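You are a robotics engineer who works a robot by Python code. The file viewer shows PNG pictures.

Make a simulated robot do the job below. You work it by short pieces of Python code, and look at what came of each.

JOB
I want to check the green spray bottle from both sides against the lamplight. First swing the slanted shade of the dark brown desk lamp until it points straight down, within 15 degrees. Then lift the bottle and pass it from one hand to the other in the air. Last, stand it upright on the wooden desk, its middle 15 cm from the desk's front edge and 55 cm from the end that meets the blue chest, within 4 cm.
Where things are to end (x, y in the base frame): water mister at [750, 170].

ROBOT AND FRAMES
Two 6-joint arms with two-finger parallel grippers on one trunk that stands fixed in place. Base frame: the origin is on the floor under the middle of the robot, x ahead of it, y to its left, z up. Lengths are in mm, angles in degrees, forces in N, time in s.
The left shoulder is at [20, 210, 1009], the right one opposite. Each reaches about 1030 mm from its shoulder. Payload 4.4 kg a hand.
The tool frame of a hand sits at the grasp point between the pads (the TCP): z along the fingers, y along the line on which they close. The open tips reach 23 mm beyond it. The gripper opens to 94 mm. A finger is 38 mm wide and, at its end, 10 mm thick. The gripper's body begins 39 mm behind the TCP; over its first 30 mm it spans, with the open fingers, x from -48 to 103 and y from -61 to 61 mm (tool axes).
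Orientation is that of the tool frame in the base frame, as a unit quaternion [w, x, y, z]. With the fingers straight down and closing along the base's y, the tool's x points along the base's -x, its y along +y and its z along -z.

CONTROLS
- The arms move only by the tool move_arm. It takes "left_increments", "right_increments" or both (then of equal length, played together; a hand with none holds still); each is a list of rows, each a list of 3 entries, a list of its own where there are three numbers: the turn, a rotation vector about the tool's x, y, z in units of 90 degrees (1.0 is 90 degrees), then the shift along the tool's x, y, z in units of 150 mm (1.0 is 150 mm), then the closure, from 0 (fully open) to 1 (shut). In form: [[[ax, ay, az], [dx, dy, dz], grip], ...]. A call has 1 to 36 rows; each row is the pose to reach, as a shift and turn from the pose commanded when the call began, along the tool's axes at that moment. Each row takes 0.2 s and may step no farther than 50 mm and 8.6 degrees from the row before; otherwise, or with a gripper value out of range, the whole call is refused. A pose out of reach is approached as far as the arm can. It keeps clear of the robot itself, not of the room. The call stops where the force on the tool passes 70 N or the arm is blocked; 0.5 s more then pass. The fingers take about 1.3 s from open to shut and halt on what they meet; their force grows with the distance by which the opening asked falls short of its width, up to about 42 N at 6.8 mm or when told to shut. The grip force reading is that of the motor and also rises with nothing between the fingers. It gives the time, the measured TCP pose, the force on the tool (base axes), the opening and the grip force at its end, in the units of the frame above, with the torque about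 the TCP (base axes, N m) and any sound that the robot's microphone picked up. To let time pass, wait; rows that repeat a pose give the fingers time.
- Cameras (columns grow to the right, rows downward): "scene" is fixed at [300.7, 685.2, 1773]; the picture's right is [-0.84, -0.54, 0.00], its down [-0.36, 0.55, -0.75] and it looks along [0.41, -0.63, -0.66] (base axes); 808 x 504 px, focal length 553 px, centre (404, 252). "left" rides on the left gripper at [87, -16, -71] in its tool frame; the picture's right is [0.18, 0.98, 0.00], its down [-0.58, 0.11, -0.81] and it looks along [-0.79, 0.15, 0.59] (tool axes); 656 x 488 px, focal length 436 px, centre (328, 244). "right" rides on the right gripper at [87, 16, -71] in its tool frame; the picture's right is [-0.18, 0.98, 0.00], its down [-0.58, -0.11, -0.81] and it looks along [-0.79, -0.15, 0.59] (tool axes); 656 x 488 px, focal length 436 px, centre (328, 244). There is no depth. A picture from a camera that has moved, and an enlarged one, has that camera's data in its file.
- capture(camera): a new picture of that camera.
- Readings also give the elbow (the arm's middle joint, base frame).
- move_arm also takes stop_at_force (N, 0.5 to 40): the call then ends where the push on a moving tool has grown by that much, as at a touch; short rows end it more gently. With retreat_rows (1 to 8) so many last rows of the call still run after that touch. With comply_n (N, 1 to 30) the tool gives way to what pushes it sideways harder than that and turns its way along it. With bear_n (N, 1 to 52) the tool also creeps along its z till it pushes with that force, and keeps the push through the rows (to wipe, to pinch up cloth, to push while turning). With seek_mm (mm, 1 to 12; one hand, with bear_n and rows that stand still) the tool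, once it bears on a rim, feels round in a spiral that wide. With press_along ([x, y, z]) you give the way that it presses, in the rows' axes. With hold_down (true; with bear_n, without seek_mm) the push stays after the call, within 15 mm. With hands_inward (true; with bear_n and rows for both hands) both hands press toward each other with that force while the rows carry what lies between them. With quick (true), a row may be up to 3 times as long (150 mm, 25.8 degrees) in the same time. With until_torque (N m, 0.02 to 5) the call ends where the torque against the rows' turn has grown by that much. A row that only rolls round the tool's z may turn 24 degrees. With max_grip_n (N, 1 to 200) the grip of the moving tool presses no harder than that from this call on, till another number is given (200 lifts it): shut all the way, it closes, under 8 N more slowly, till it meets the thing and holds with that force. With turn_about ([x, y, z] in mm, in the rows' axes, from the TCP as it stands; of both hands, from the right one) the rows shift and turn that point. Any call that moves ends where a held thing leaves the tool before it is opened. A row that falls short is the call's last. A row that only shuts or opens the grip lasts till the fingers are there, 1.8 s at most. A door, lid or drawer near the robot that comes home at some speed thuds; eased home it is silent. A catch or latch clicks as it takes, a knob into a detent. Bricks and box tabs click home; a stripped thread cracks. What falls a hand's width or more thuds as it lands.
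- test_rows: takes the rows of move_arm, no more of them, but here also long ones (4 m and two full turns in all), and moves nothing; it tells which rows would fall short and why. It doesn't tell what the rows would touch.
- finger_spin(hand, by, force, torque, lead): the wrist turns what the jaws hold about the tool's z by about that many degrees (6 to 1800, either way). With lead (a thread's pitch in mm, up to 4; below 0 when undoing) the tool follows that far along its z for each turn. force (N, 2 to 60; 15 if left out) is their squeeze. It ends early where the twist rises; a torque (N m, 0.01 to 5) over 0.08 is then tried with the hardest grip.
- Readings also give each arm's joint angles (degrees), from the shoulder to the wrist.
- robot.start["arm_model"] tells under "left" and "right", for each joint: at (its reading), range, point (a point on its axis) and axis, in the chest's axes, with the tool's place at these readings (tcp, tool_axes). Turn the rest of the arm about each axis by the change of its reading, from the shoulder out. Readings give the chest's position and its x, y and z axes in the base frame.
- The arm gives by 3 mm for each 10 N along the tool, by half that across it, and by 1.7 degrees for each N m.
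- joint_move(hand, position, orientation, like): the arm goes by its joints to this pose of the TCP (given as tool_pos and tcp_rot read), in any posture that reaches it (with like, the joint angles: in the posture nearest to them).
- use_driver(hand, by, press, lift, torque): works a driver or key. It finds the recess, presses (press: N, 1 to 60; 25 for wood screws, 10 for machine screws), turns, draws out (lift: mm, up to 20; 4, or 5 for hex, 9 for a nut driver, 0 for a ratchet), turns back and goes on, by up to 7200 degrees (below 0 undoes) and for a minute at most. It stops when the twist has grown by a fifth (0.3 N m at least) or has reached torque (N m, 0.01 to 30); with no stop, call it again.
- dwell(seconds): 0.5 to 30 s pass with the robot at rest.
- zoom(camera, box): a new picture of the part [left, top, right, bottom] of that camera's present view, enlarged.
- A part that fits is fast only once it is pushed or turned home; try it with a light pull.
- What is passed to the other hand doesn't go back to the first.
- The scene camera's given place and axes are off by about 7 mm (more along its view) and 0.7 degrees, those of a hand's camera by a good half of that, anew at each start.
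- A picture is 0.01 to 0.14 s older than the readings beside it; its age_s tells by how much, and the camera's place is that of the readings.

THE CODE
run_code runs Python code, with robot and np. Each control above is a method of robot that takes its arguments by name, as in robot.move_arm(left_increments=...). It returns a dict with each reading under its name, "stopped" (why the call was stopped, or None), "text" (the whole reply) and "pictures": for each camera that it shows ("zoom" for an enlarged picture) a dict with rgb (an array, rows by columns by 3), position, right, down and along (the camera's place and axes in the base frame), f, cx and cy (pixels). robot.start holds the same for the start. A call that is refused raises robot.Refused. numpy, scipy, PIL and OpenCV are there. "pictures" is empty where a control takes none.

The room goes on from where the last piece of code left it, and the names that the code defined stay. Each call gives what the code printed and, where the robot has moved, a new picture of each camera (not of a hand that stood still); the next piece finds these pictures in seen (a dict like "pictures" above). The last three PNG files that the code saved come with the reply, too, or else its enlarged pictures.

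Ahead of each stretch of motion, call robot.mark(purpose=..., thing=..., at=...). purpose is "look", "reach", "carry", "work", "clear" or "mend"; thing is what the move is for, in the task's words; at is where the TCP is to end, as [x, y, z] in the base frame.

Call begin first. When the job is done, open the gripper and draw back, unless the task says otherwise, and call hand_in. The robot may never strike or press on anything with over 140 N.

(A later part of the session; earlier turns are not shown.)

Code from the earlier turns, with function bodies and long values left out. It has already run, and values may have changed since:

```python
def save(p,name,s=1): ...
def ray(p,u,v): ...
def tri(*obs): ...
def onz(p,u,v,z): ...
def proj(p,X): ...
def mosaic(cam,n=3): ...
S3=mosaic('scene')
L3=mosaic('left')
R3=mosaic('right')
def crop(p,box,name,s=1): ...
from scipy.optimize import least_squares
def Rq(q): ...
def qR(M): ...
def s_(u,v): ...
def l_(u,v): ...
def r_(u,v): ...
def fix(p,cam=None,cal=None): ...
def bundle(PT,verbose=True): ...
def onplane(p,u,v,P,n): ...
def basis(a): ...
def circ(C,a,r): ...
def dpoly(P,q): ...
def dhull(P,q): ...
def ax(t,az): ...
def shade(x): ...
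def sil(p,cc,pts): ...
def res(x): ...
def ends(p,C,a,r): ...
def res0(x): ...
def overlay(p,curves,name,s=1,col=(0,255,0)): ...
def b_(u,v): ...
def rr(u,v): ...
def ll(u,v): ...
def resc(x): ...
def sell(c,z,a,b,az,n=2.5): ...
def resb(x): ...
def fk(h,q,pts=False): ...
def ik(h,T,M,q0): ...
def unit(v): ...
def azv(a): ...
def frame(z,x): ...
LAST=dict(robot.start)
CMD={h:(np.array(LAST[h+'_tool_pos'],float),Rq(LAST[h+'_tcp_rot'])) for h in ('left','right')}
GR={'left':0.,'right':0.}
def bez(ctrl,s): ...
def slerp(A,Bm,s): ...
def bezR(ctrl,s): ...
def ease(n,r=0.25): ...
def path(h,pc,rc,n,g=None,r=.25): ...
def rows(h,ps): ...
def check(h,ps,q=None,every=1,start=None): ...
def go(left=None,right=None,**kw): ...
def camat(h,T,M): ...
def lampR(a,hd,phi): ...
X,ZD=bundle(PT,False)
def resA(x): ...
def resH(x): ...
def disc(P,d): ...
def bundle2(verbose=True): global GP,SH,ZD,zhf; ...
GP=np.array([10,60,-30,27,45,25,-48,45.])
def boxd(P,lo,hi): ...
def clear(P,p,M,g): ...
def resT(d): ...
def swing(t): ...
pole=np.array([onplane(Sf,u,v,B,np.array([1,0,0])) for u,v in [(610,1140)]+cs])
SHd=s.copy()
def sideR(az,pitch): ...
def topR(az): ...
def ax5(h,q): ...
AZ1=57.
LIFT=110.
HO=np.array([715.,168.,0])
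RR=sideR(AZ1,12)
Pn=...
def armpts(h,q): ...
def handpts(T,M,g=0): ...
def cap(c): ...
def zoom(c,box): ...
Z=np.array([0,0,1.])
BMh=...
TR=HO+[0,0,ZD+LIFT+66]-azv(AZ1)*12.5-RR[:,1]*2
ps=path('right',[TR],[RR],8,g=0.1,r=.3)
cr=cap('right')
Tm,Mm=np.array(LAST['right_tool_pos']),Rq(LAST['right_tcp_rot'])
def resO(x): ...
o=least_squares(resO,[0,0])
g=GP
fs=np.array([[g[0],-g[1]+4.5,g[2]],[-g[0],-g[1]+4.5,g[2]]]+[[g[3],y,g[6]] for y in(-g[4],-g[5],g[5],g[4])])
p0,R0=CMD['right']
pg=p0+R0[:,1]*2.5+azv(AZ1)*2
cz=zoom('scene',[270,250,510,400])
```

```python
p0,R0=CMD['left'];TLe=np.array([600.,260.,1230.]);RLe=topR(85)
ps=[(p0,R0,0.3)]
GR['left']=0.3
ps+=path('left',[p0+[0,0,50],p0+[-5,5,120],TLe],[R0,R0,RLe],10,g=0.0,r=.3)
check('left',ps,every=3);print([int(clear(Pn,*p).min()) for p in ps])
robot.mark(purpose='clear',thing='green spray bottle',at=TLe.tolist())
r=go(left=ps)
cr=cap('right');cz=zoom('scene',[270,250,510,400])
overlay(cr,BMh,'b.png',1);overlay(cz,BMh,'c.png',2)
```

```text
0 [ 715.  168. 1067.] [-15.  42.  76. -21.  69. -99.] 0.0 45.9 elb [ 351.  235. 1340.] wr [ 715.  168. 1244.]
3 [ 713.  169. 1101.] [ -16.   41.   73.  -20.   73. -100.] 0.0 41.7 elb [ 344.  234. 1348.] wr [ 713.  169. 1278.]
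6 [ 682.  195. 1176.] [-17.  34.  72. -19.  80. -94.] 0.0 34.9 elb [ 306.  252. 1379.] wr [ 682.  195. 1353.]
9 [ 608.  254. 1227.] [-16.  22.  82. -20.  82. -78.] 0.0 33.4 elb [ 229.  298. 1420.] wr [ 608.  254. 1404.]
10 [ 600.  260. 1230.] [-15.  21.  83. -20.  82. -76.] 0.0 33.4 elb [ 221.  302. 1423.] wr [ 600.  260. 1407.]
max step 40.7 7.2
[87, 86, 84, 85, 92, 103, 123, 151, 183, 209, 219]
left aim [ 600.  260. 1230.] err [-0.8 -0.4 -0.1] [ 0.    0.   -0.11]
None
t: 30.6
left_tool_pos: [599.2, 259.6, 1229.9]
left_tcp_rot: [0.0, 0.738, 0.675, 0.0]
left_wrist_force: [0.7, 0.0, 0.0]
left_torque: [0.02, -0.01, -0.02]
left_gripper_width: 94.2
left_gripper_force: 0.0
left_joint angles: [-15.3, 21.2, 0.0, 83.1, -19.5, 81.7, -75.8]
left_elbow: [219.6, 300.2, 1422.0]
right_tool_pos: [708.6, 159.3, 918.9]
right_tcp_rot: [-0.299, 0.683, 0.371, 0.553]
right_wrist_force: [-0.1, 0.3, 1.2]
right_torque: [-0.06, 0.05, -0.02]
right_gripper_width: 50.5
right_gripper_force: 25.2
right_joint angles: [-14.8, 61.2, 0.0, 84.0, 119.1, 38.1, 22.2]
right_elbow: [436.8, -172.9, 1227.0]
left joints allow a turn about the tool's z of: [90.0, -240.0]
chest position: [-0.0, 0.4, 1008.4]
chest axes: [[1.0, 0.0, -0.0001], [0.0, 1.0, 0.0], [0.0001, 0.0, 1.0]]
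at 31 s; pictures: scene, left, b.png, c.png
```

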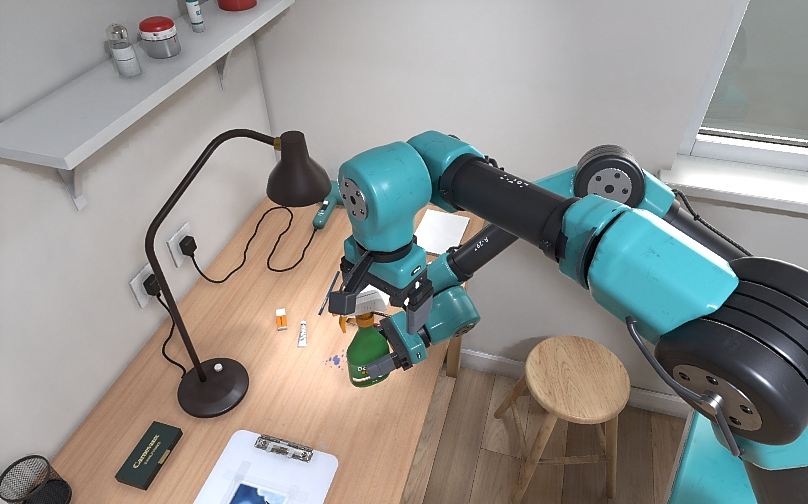

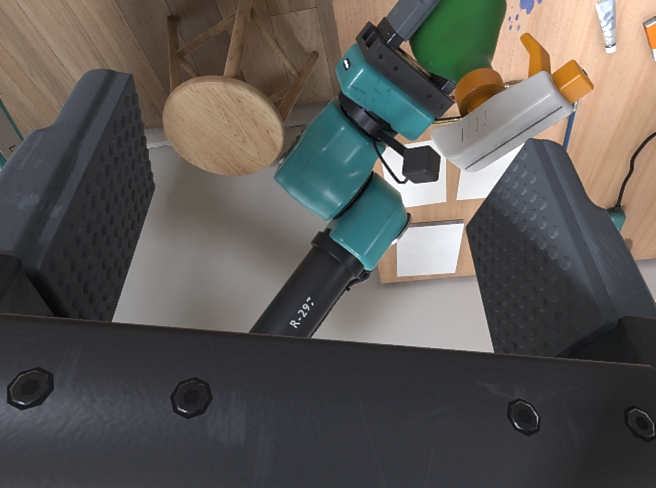

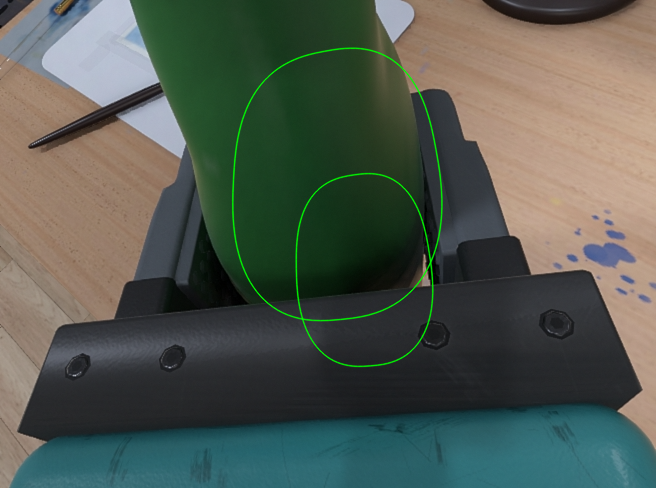

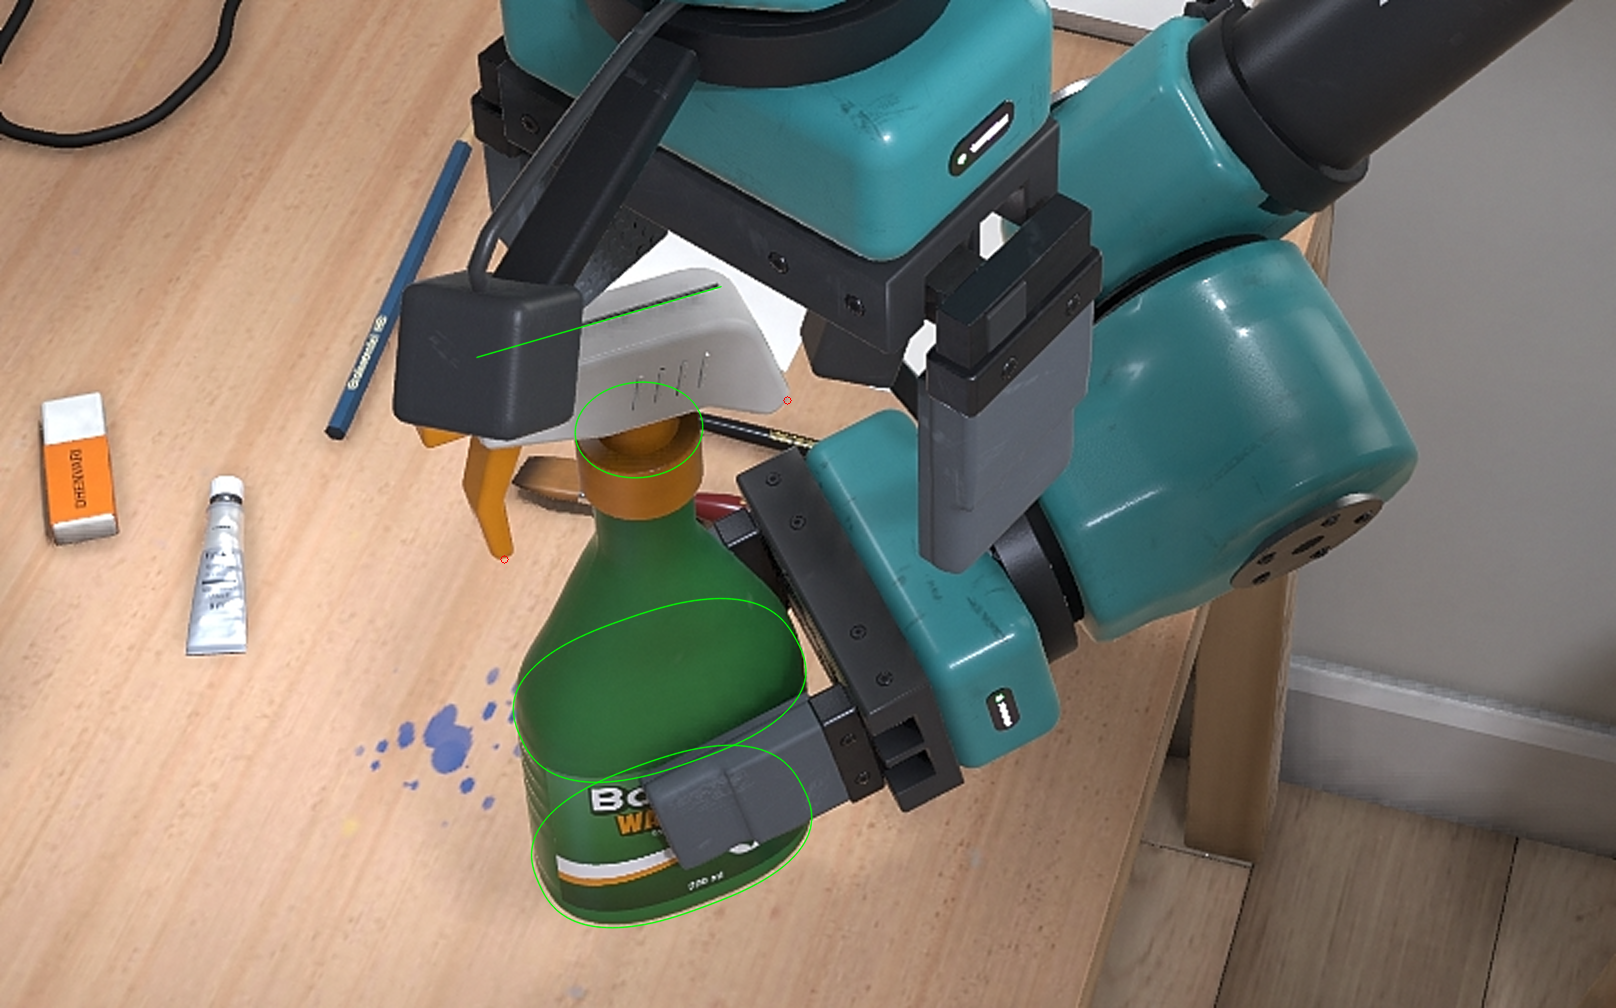

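```python
Sf,Lf,Rf=fix(S3),fix(L3),fix(R3)
FE=np.array([onz(Sf,u+300,v+500,ZD) for u,v in [(1102,325),(1022,585),(898,1005)]]+[onz(Rf,330,200,ZD)])
CE=np.array([onz(Lf,u,v,ZD) for u,v in [(1398,472),(1353,595),(534*3,0),(489*3,108*3)]])
td=unit(FE[2]-FE[3]);nd=np.array([td[1],-td[0],0])
def meas(xy): P=np.array([*xy,ZD]);return ((P-FE)@nd).mean().round(1),((CE-P)@td).mean().round(1)
print('front / end distance of [750,170]',meas([750,170]))
TG=np.array([751.,170.])
p0,R0=CMD['right'];d=np.array([*(TG-HO[:2]),0]);pe=p0+d-Z*LIFT
ps=path('right',[p0+d*0.9-Z*20,pe+Z*10],[R0],8,g=1.0,r=.3);check('right',ps,every=7)
robot.mark(purpose='carry',thing='green spray bottle',at=pe.tolist())
r=go(right=ps)
p1=CMD['right'][0]
r=go(right=[(p1-Z*2*k,R0,1.0) for k in range(1,9)],stop_at_force=4)
cz=zoom('scene',[240,290,480,440]);BMe=[c+d-Z*LIFT for c in BMh];overlay(cz,BMe,'c.png',2)
```

```text
front / end distance of [750,170] (np.float64(146.5), np.float64(546.8))
0 [712. 159. 920.] [-15.  61.  83. 118.  38.  23.] 0.0 45.9 elb [ 435. -171. 1224.] wr [618.  14. 957.]
7 [746. 161. 822.] [-12.  73.  73. 115.  40.  24.] 0.0 45.2 elb [ 469. -157. 1133.] wr [651.  16. 858.]
max step 23.5 0
right aim [745.7  160.92 821.66] err [-0.9   1.88 -2.26] [ 0.01 -0.09 -0.04]
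None
t: 32.9
left_tool_pos: [599.5, 259.5, 1229.8]
left_tcp_rot: [0.0, 0.738, 0.675, 0.0]
left_wrist_force: [0.2, 0.9, 0.0]
left_torque: [0.01, -0.03, -0.01]
left_gripper_width: 94.2
left_gripper_force: 0.0
left_joint angles: [-15.3, 21.3, 0.0, 83.0, -19.5, 81.7, -75.9]
left_elbow: [219.8, 304.0, 1422.8]
right_tool_pos: [744.8, 162.8, 819.4]
right_tcp_rot: [-0.3, 0.683, 0.371, 0.554]
right_wrist_force: [-0.7, -0.1, -0.5]
right_torque: [-0.07, 0.03, 0.0]
right_gripper_width: 50.5
right_gripper_force: 24.8
right_joint angles: [-11.6, 73.1, 0.0, 72.4, 115.7, 39.8, 23.2]
right_elbow: [471.5, -155.0, 1132.6]
right joints allow a turn about the tool's z of: [150.0, -190.0]
chest position: [0.1, 0.4, 1008.4]
chest axes: [[1.0, 0.0, -0.0001], [0.0, 1.0, 0.0], [0.0001, 0.0, 1.0]]
right aim [745.7  160.92 805.66] err [0.6  1.58 3.74] [ 0.15 -0.2  -0.11]
stopped in row 8 (right hand): the force on the tool changed by as much as was asked; the commanded pose now lies on the row's line, as far along as the tool got
t: 35.1
left_tool_pos: [599.5, 259.4, 1229.8]
left_tcp_rot: [0.0, 0.738, 0.675, 0.0]
left_wrist_force: [0.8, -0.4, 1.1]
left_torque: [-0.01, 0.02, 0.0]
left_gripper_width: 94.2
left_gripper_force: 0.1
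left_joint angles: [-15.3, 21.3, 0.0, 83.0, -19.5, 81.7, -75.9]
left_elbow: [219.8, 304.0, 1422.8]
right_tool_pos: [746.3, 162.5, 809.4]
right_tcp_rot: [-0.3, 0.682, 0.37, 0.555]
right_wrist_force: [0.2, 1.3, 0.5]
right_torque: [-0.01, -0.07, 0.03]
right_gripper_width: 50.5
right_gripper_force: 25.0
right_joint angles: [-11.2, 74.1, 0.0, 71.8, 115.9, 40.4, 22.4]
right_elbow: [473.6, -152.5, 1126.2]
right joints allow a turn about the tool's z of: [150.0, -190.0]
chest position: [-0.0, 0.4, 1008.4]
chest axes: [[1.0, 0.0, 0.0], [0.0, 1.0, 0.0], [0.0, 0.0, 1.0]]
stopped in row 8 (right hand): the force on the tool changed by as much as was asked; the commanded pose now lies on the row's line, as far along as the tool got
at 35 s; pictures: scene, right, c.png
```

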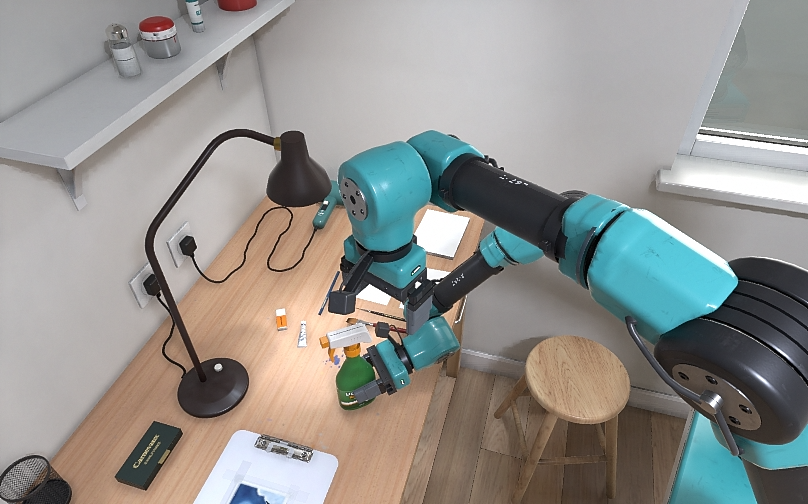

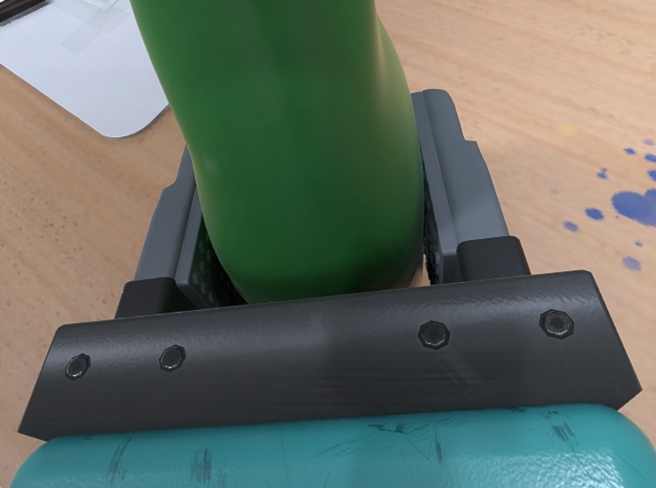

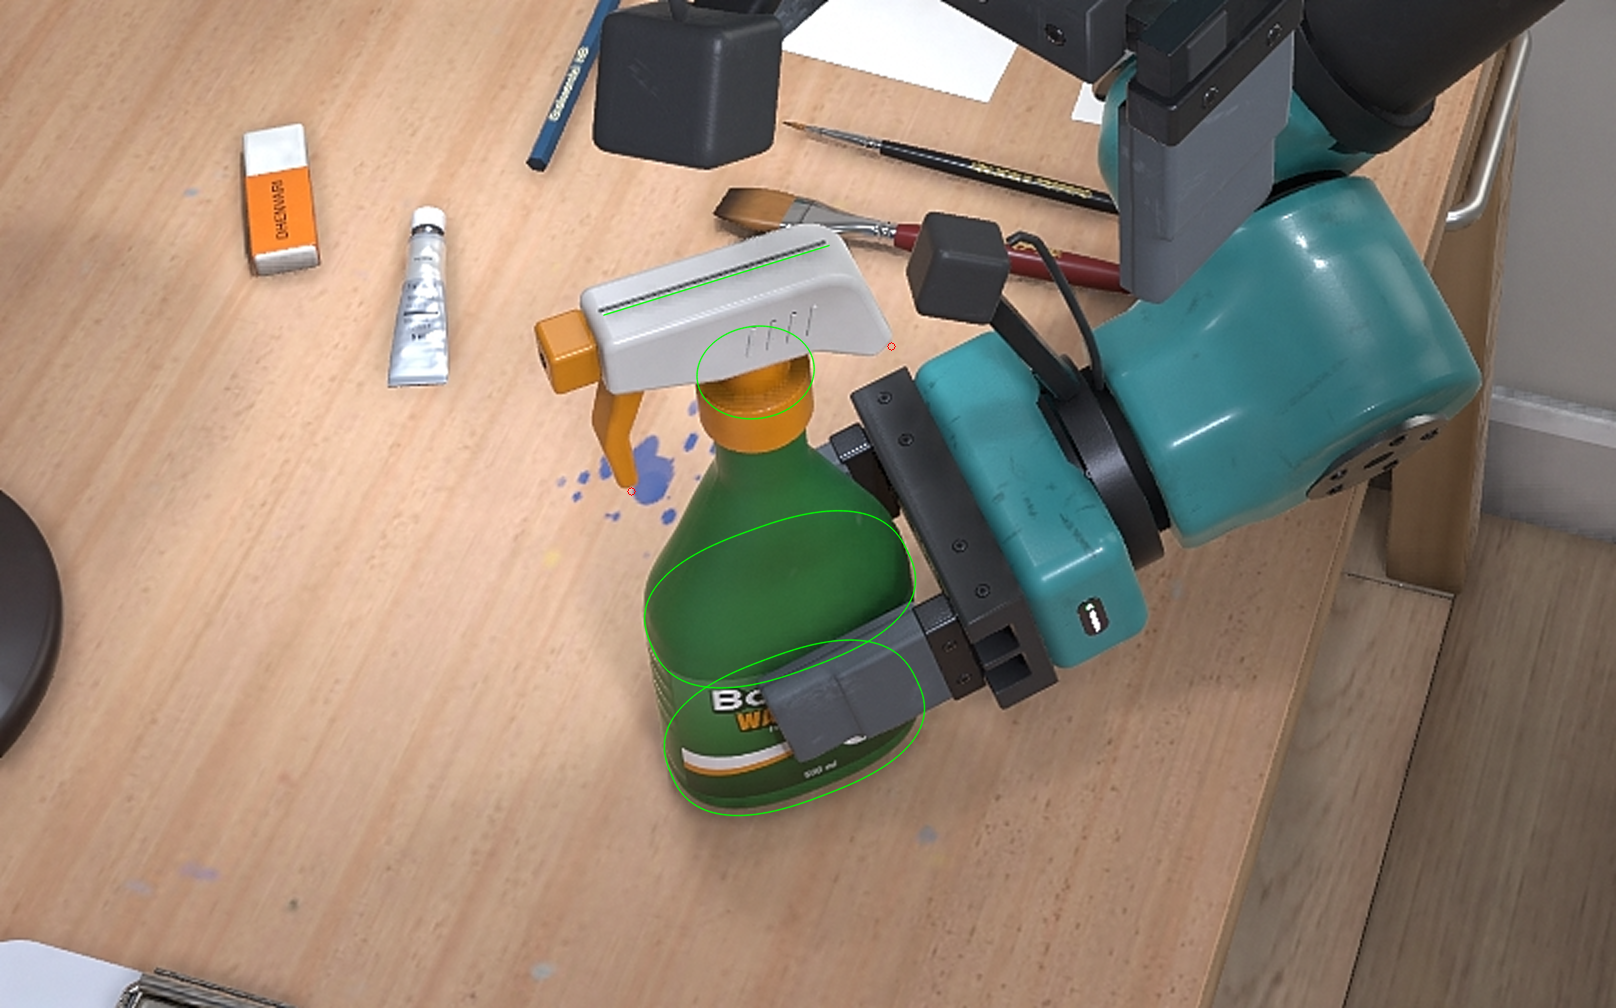

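```python
p0,R0=CMD['right'];Te=p0-R0[:,2]*150+Z*50
ps=[(p0,R0,0.1)];GR['right']=0.1
ps+=path('right',[p0-R0[:,2]*90,Te],[R0],8,g=0.0,r=.3);check('right',ps,every=8)
robot.mark(purpose='clear',thing='green spray bottle',at=Te.tolist())
r=go(right=ps)
cz=zoom('scene',[240,290,480,440]);overlay(cz,BMe,'a.png',2)
cs2=zoom('scene',[215,115,375,215]);overlay(cs2,shade(SHd)+[pole],'b.png',2)
cr=cap('right');overlay(cr,BMe,'c.png',1)
```

```text
0 [746. 162. 809.] [-11.  74.  72. 116.  40.  23.] 0.0 43.8 elb [ 472. -155. 1122.] wr [652.  17. 846.]
8 [666.  40. 890.] [ -4.  56.  98. 115.  47.  15.] 0.0 48.8 elb [ 429. -261. 1233.] wr [ 571. -106.  926.]
max step 30.4 0
right aim [666.05  39.52 890.  ] err [-2.15 -2.12 -0.4 ] [-0.18  0.    0.05]
None
t: 38.4
left_tool_pos: [599.5, 259.5, 1229.8]
left_tcp_rot: [0.0, 0.738, 0.675, 0.0]
left_wrist_force: [0.6, 0.3, 0.0]
left_torque: [0.0, 0.02, -0.01]
left_gripper_width: 94.2
left_gripper_force: 0.1
left_joint angles: [-15.3, 21.3, 0.0, 83.0, -19.5, 81.7, -75.9]
left_elbow: [219.8, 304.0, 1422.8]
right_tool_pos: [663.9, 37.4, 889.6]
right_tcp_rot: [-0.299, 0.682, 0.371, 0.554]
right_wrist_force: [0.8, 0.6, 0.1]
right_torque: [-0.02, 0.0, 0.0]
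right_gripper_width: 92.0
right_gripper_force: 0.0
right_joint angles: [-4.0, 55.7, 0.0, 98.0, 115.3, 46.8, 14.6]
right_elbow: [428.1, -262.6, 1233.4]
right joints allow a turn about the tool's z of: [150.0, -180.0]
chest position: [-0.0, 0.4, 1008.4]
chest axes: [[1.0, 0.0, -0.0001], [0.0, 1.0, 0.0], [0.0001, 0.0, 1.0]]
at 38 s; pictures: scene, right, a.png, b.png, c.png
```

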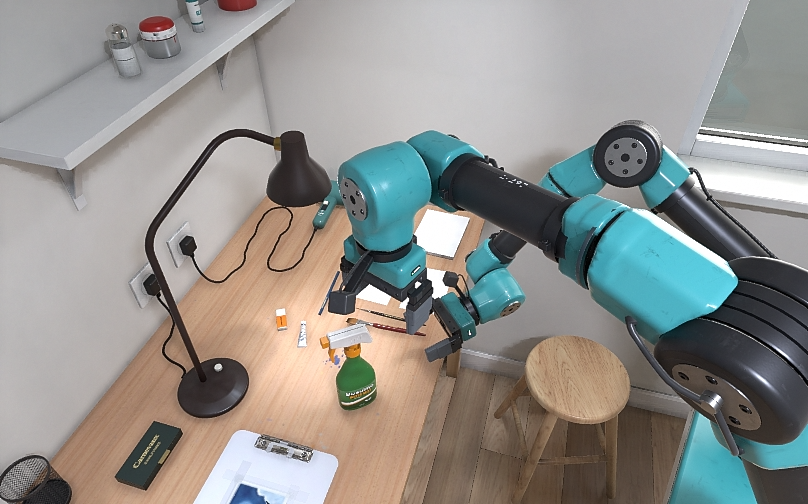

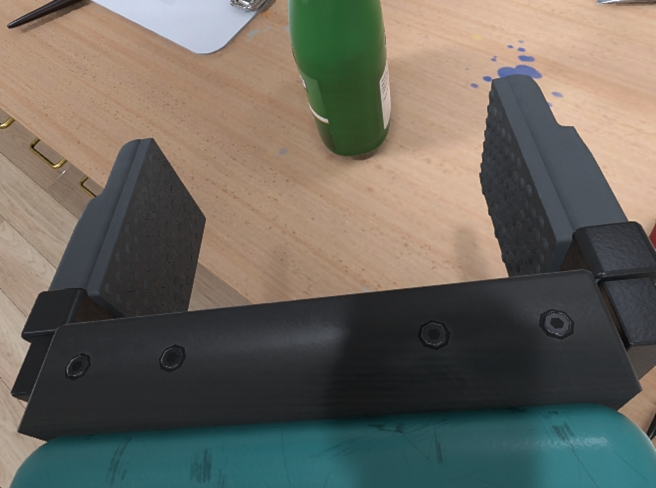

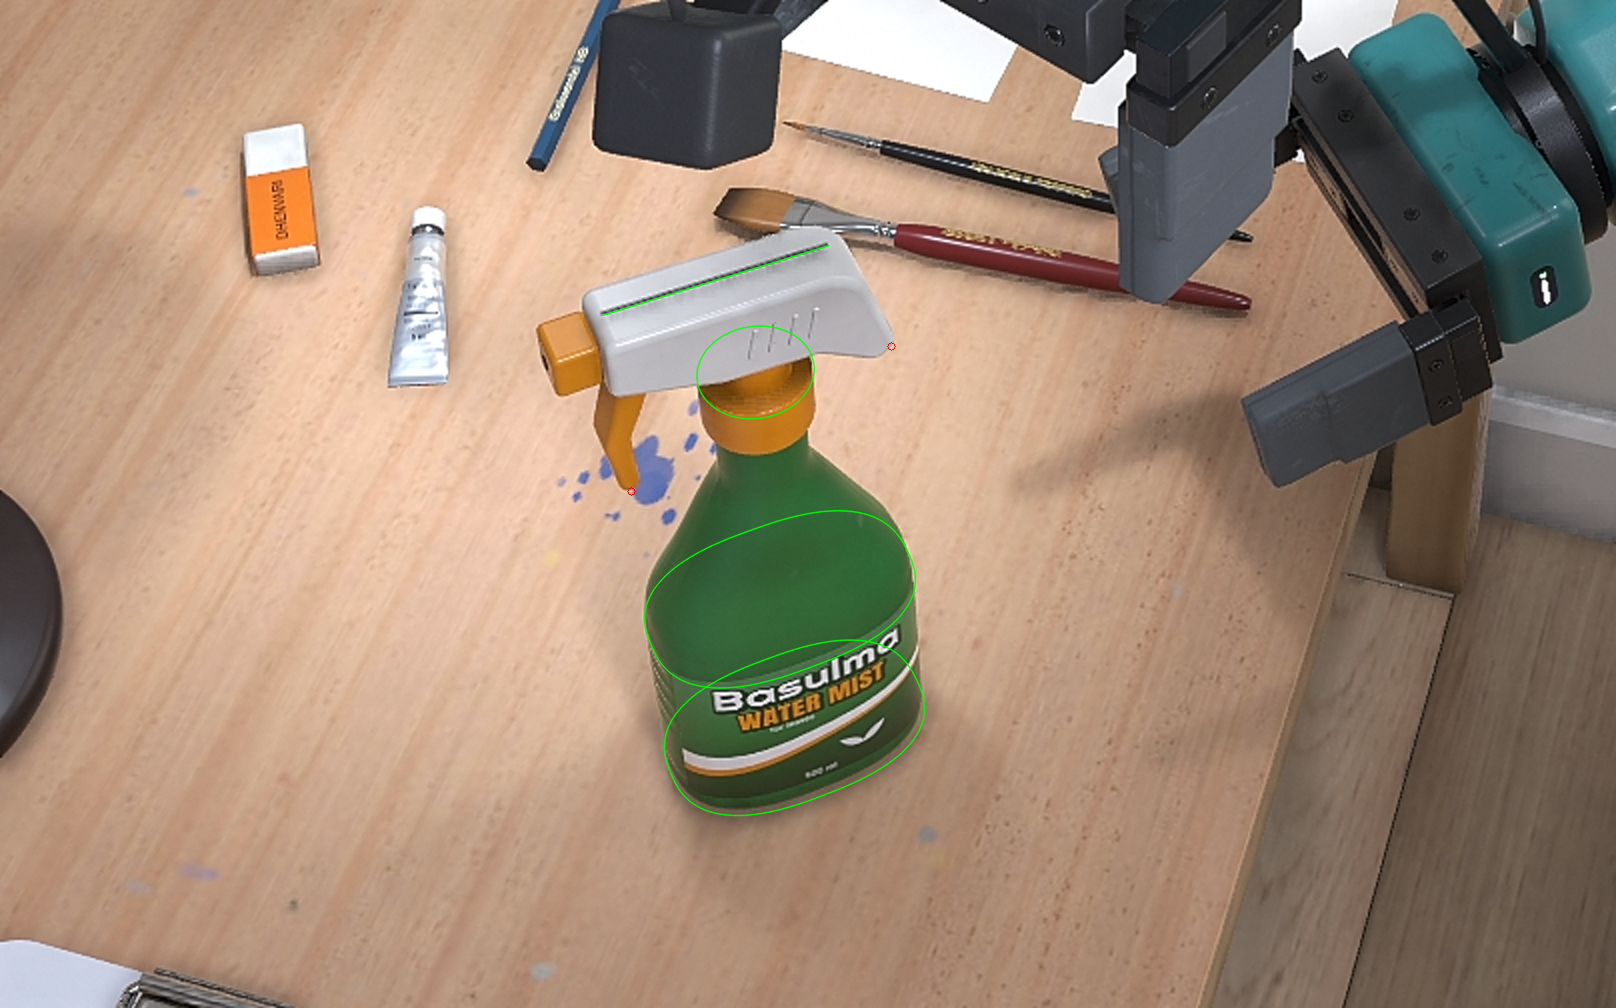

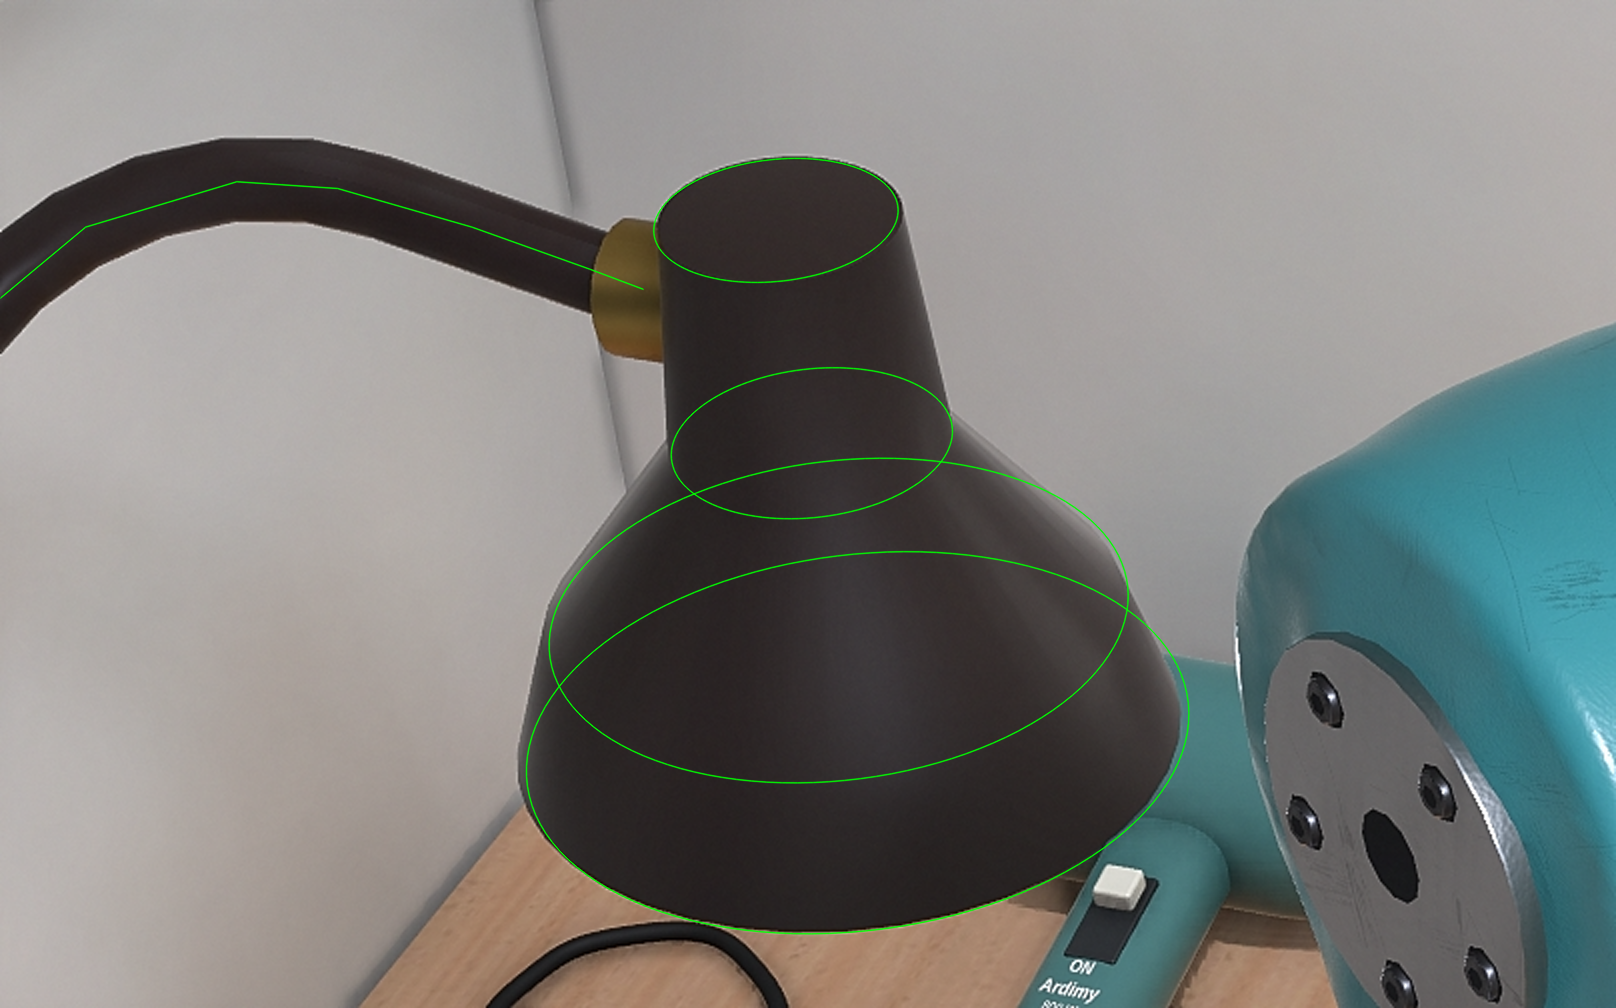

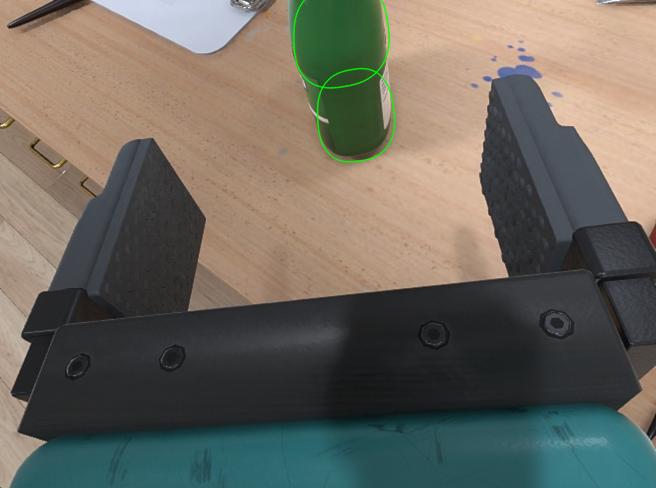

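Request:
hand_in()

```text
Handed in.
```

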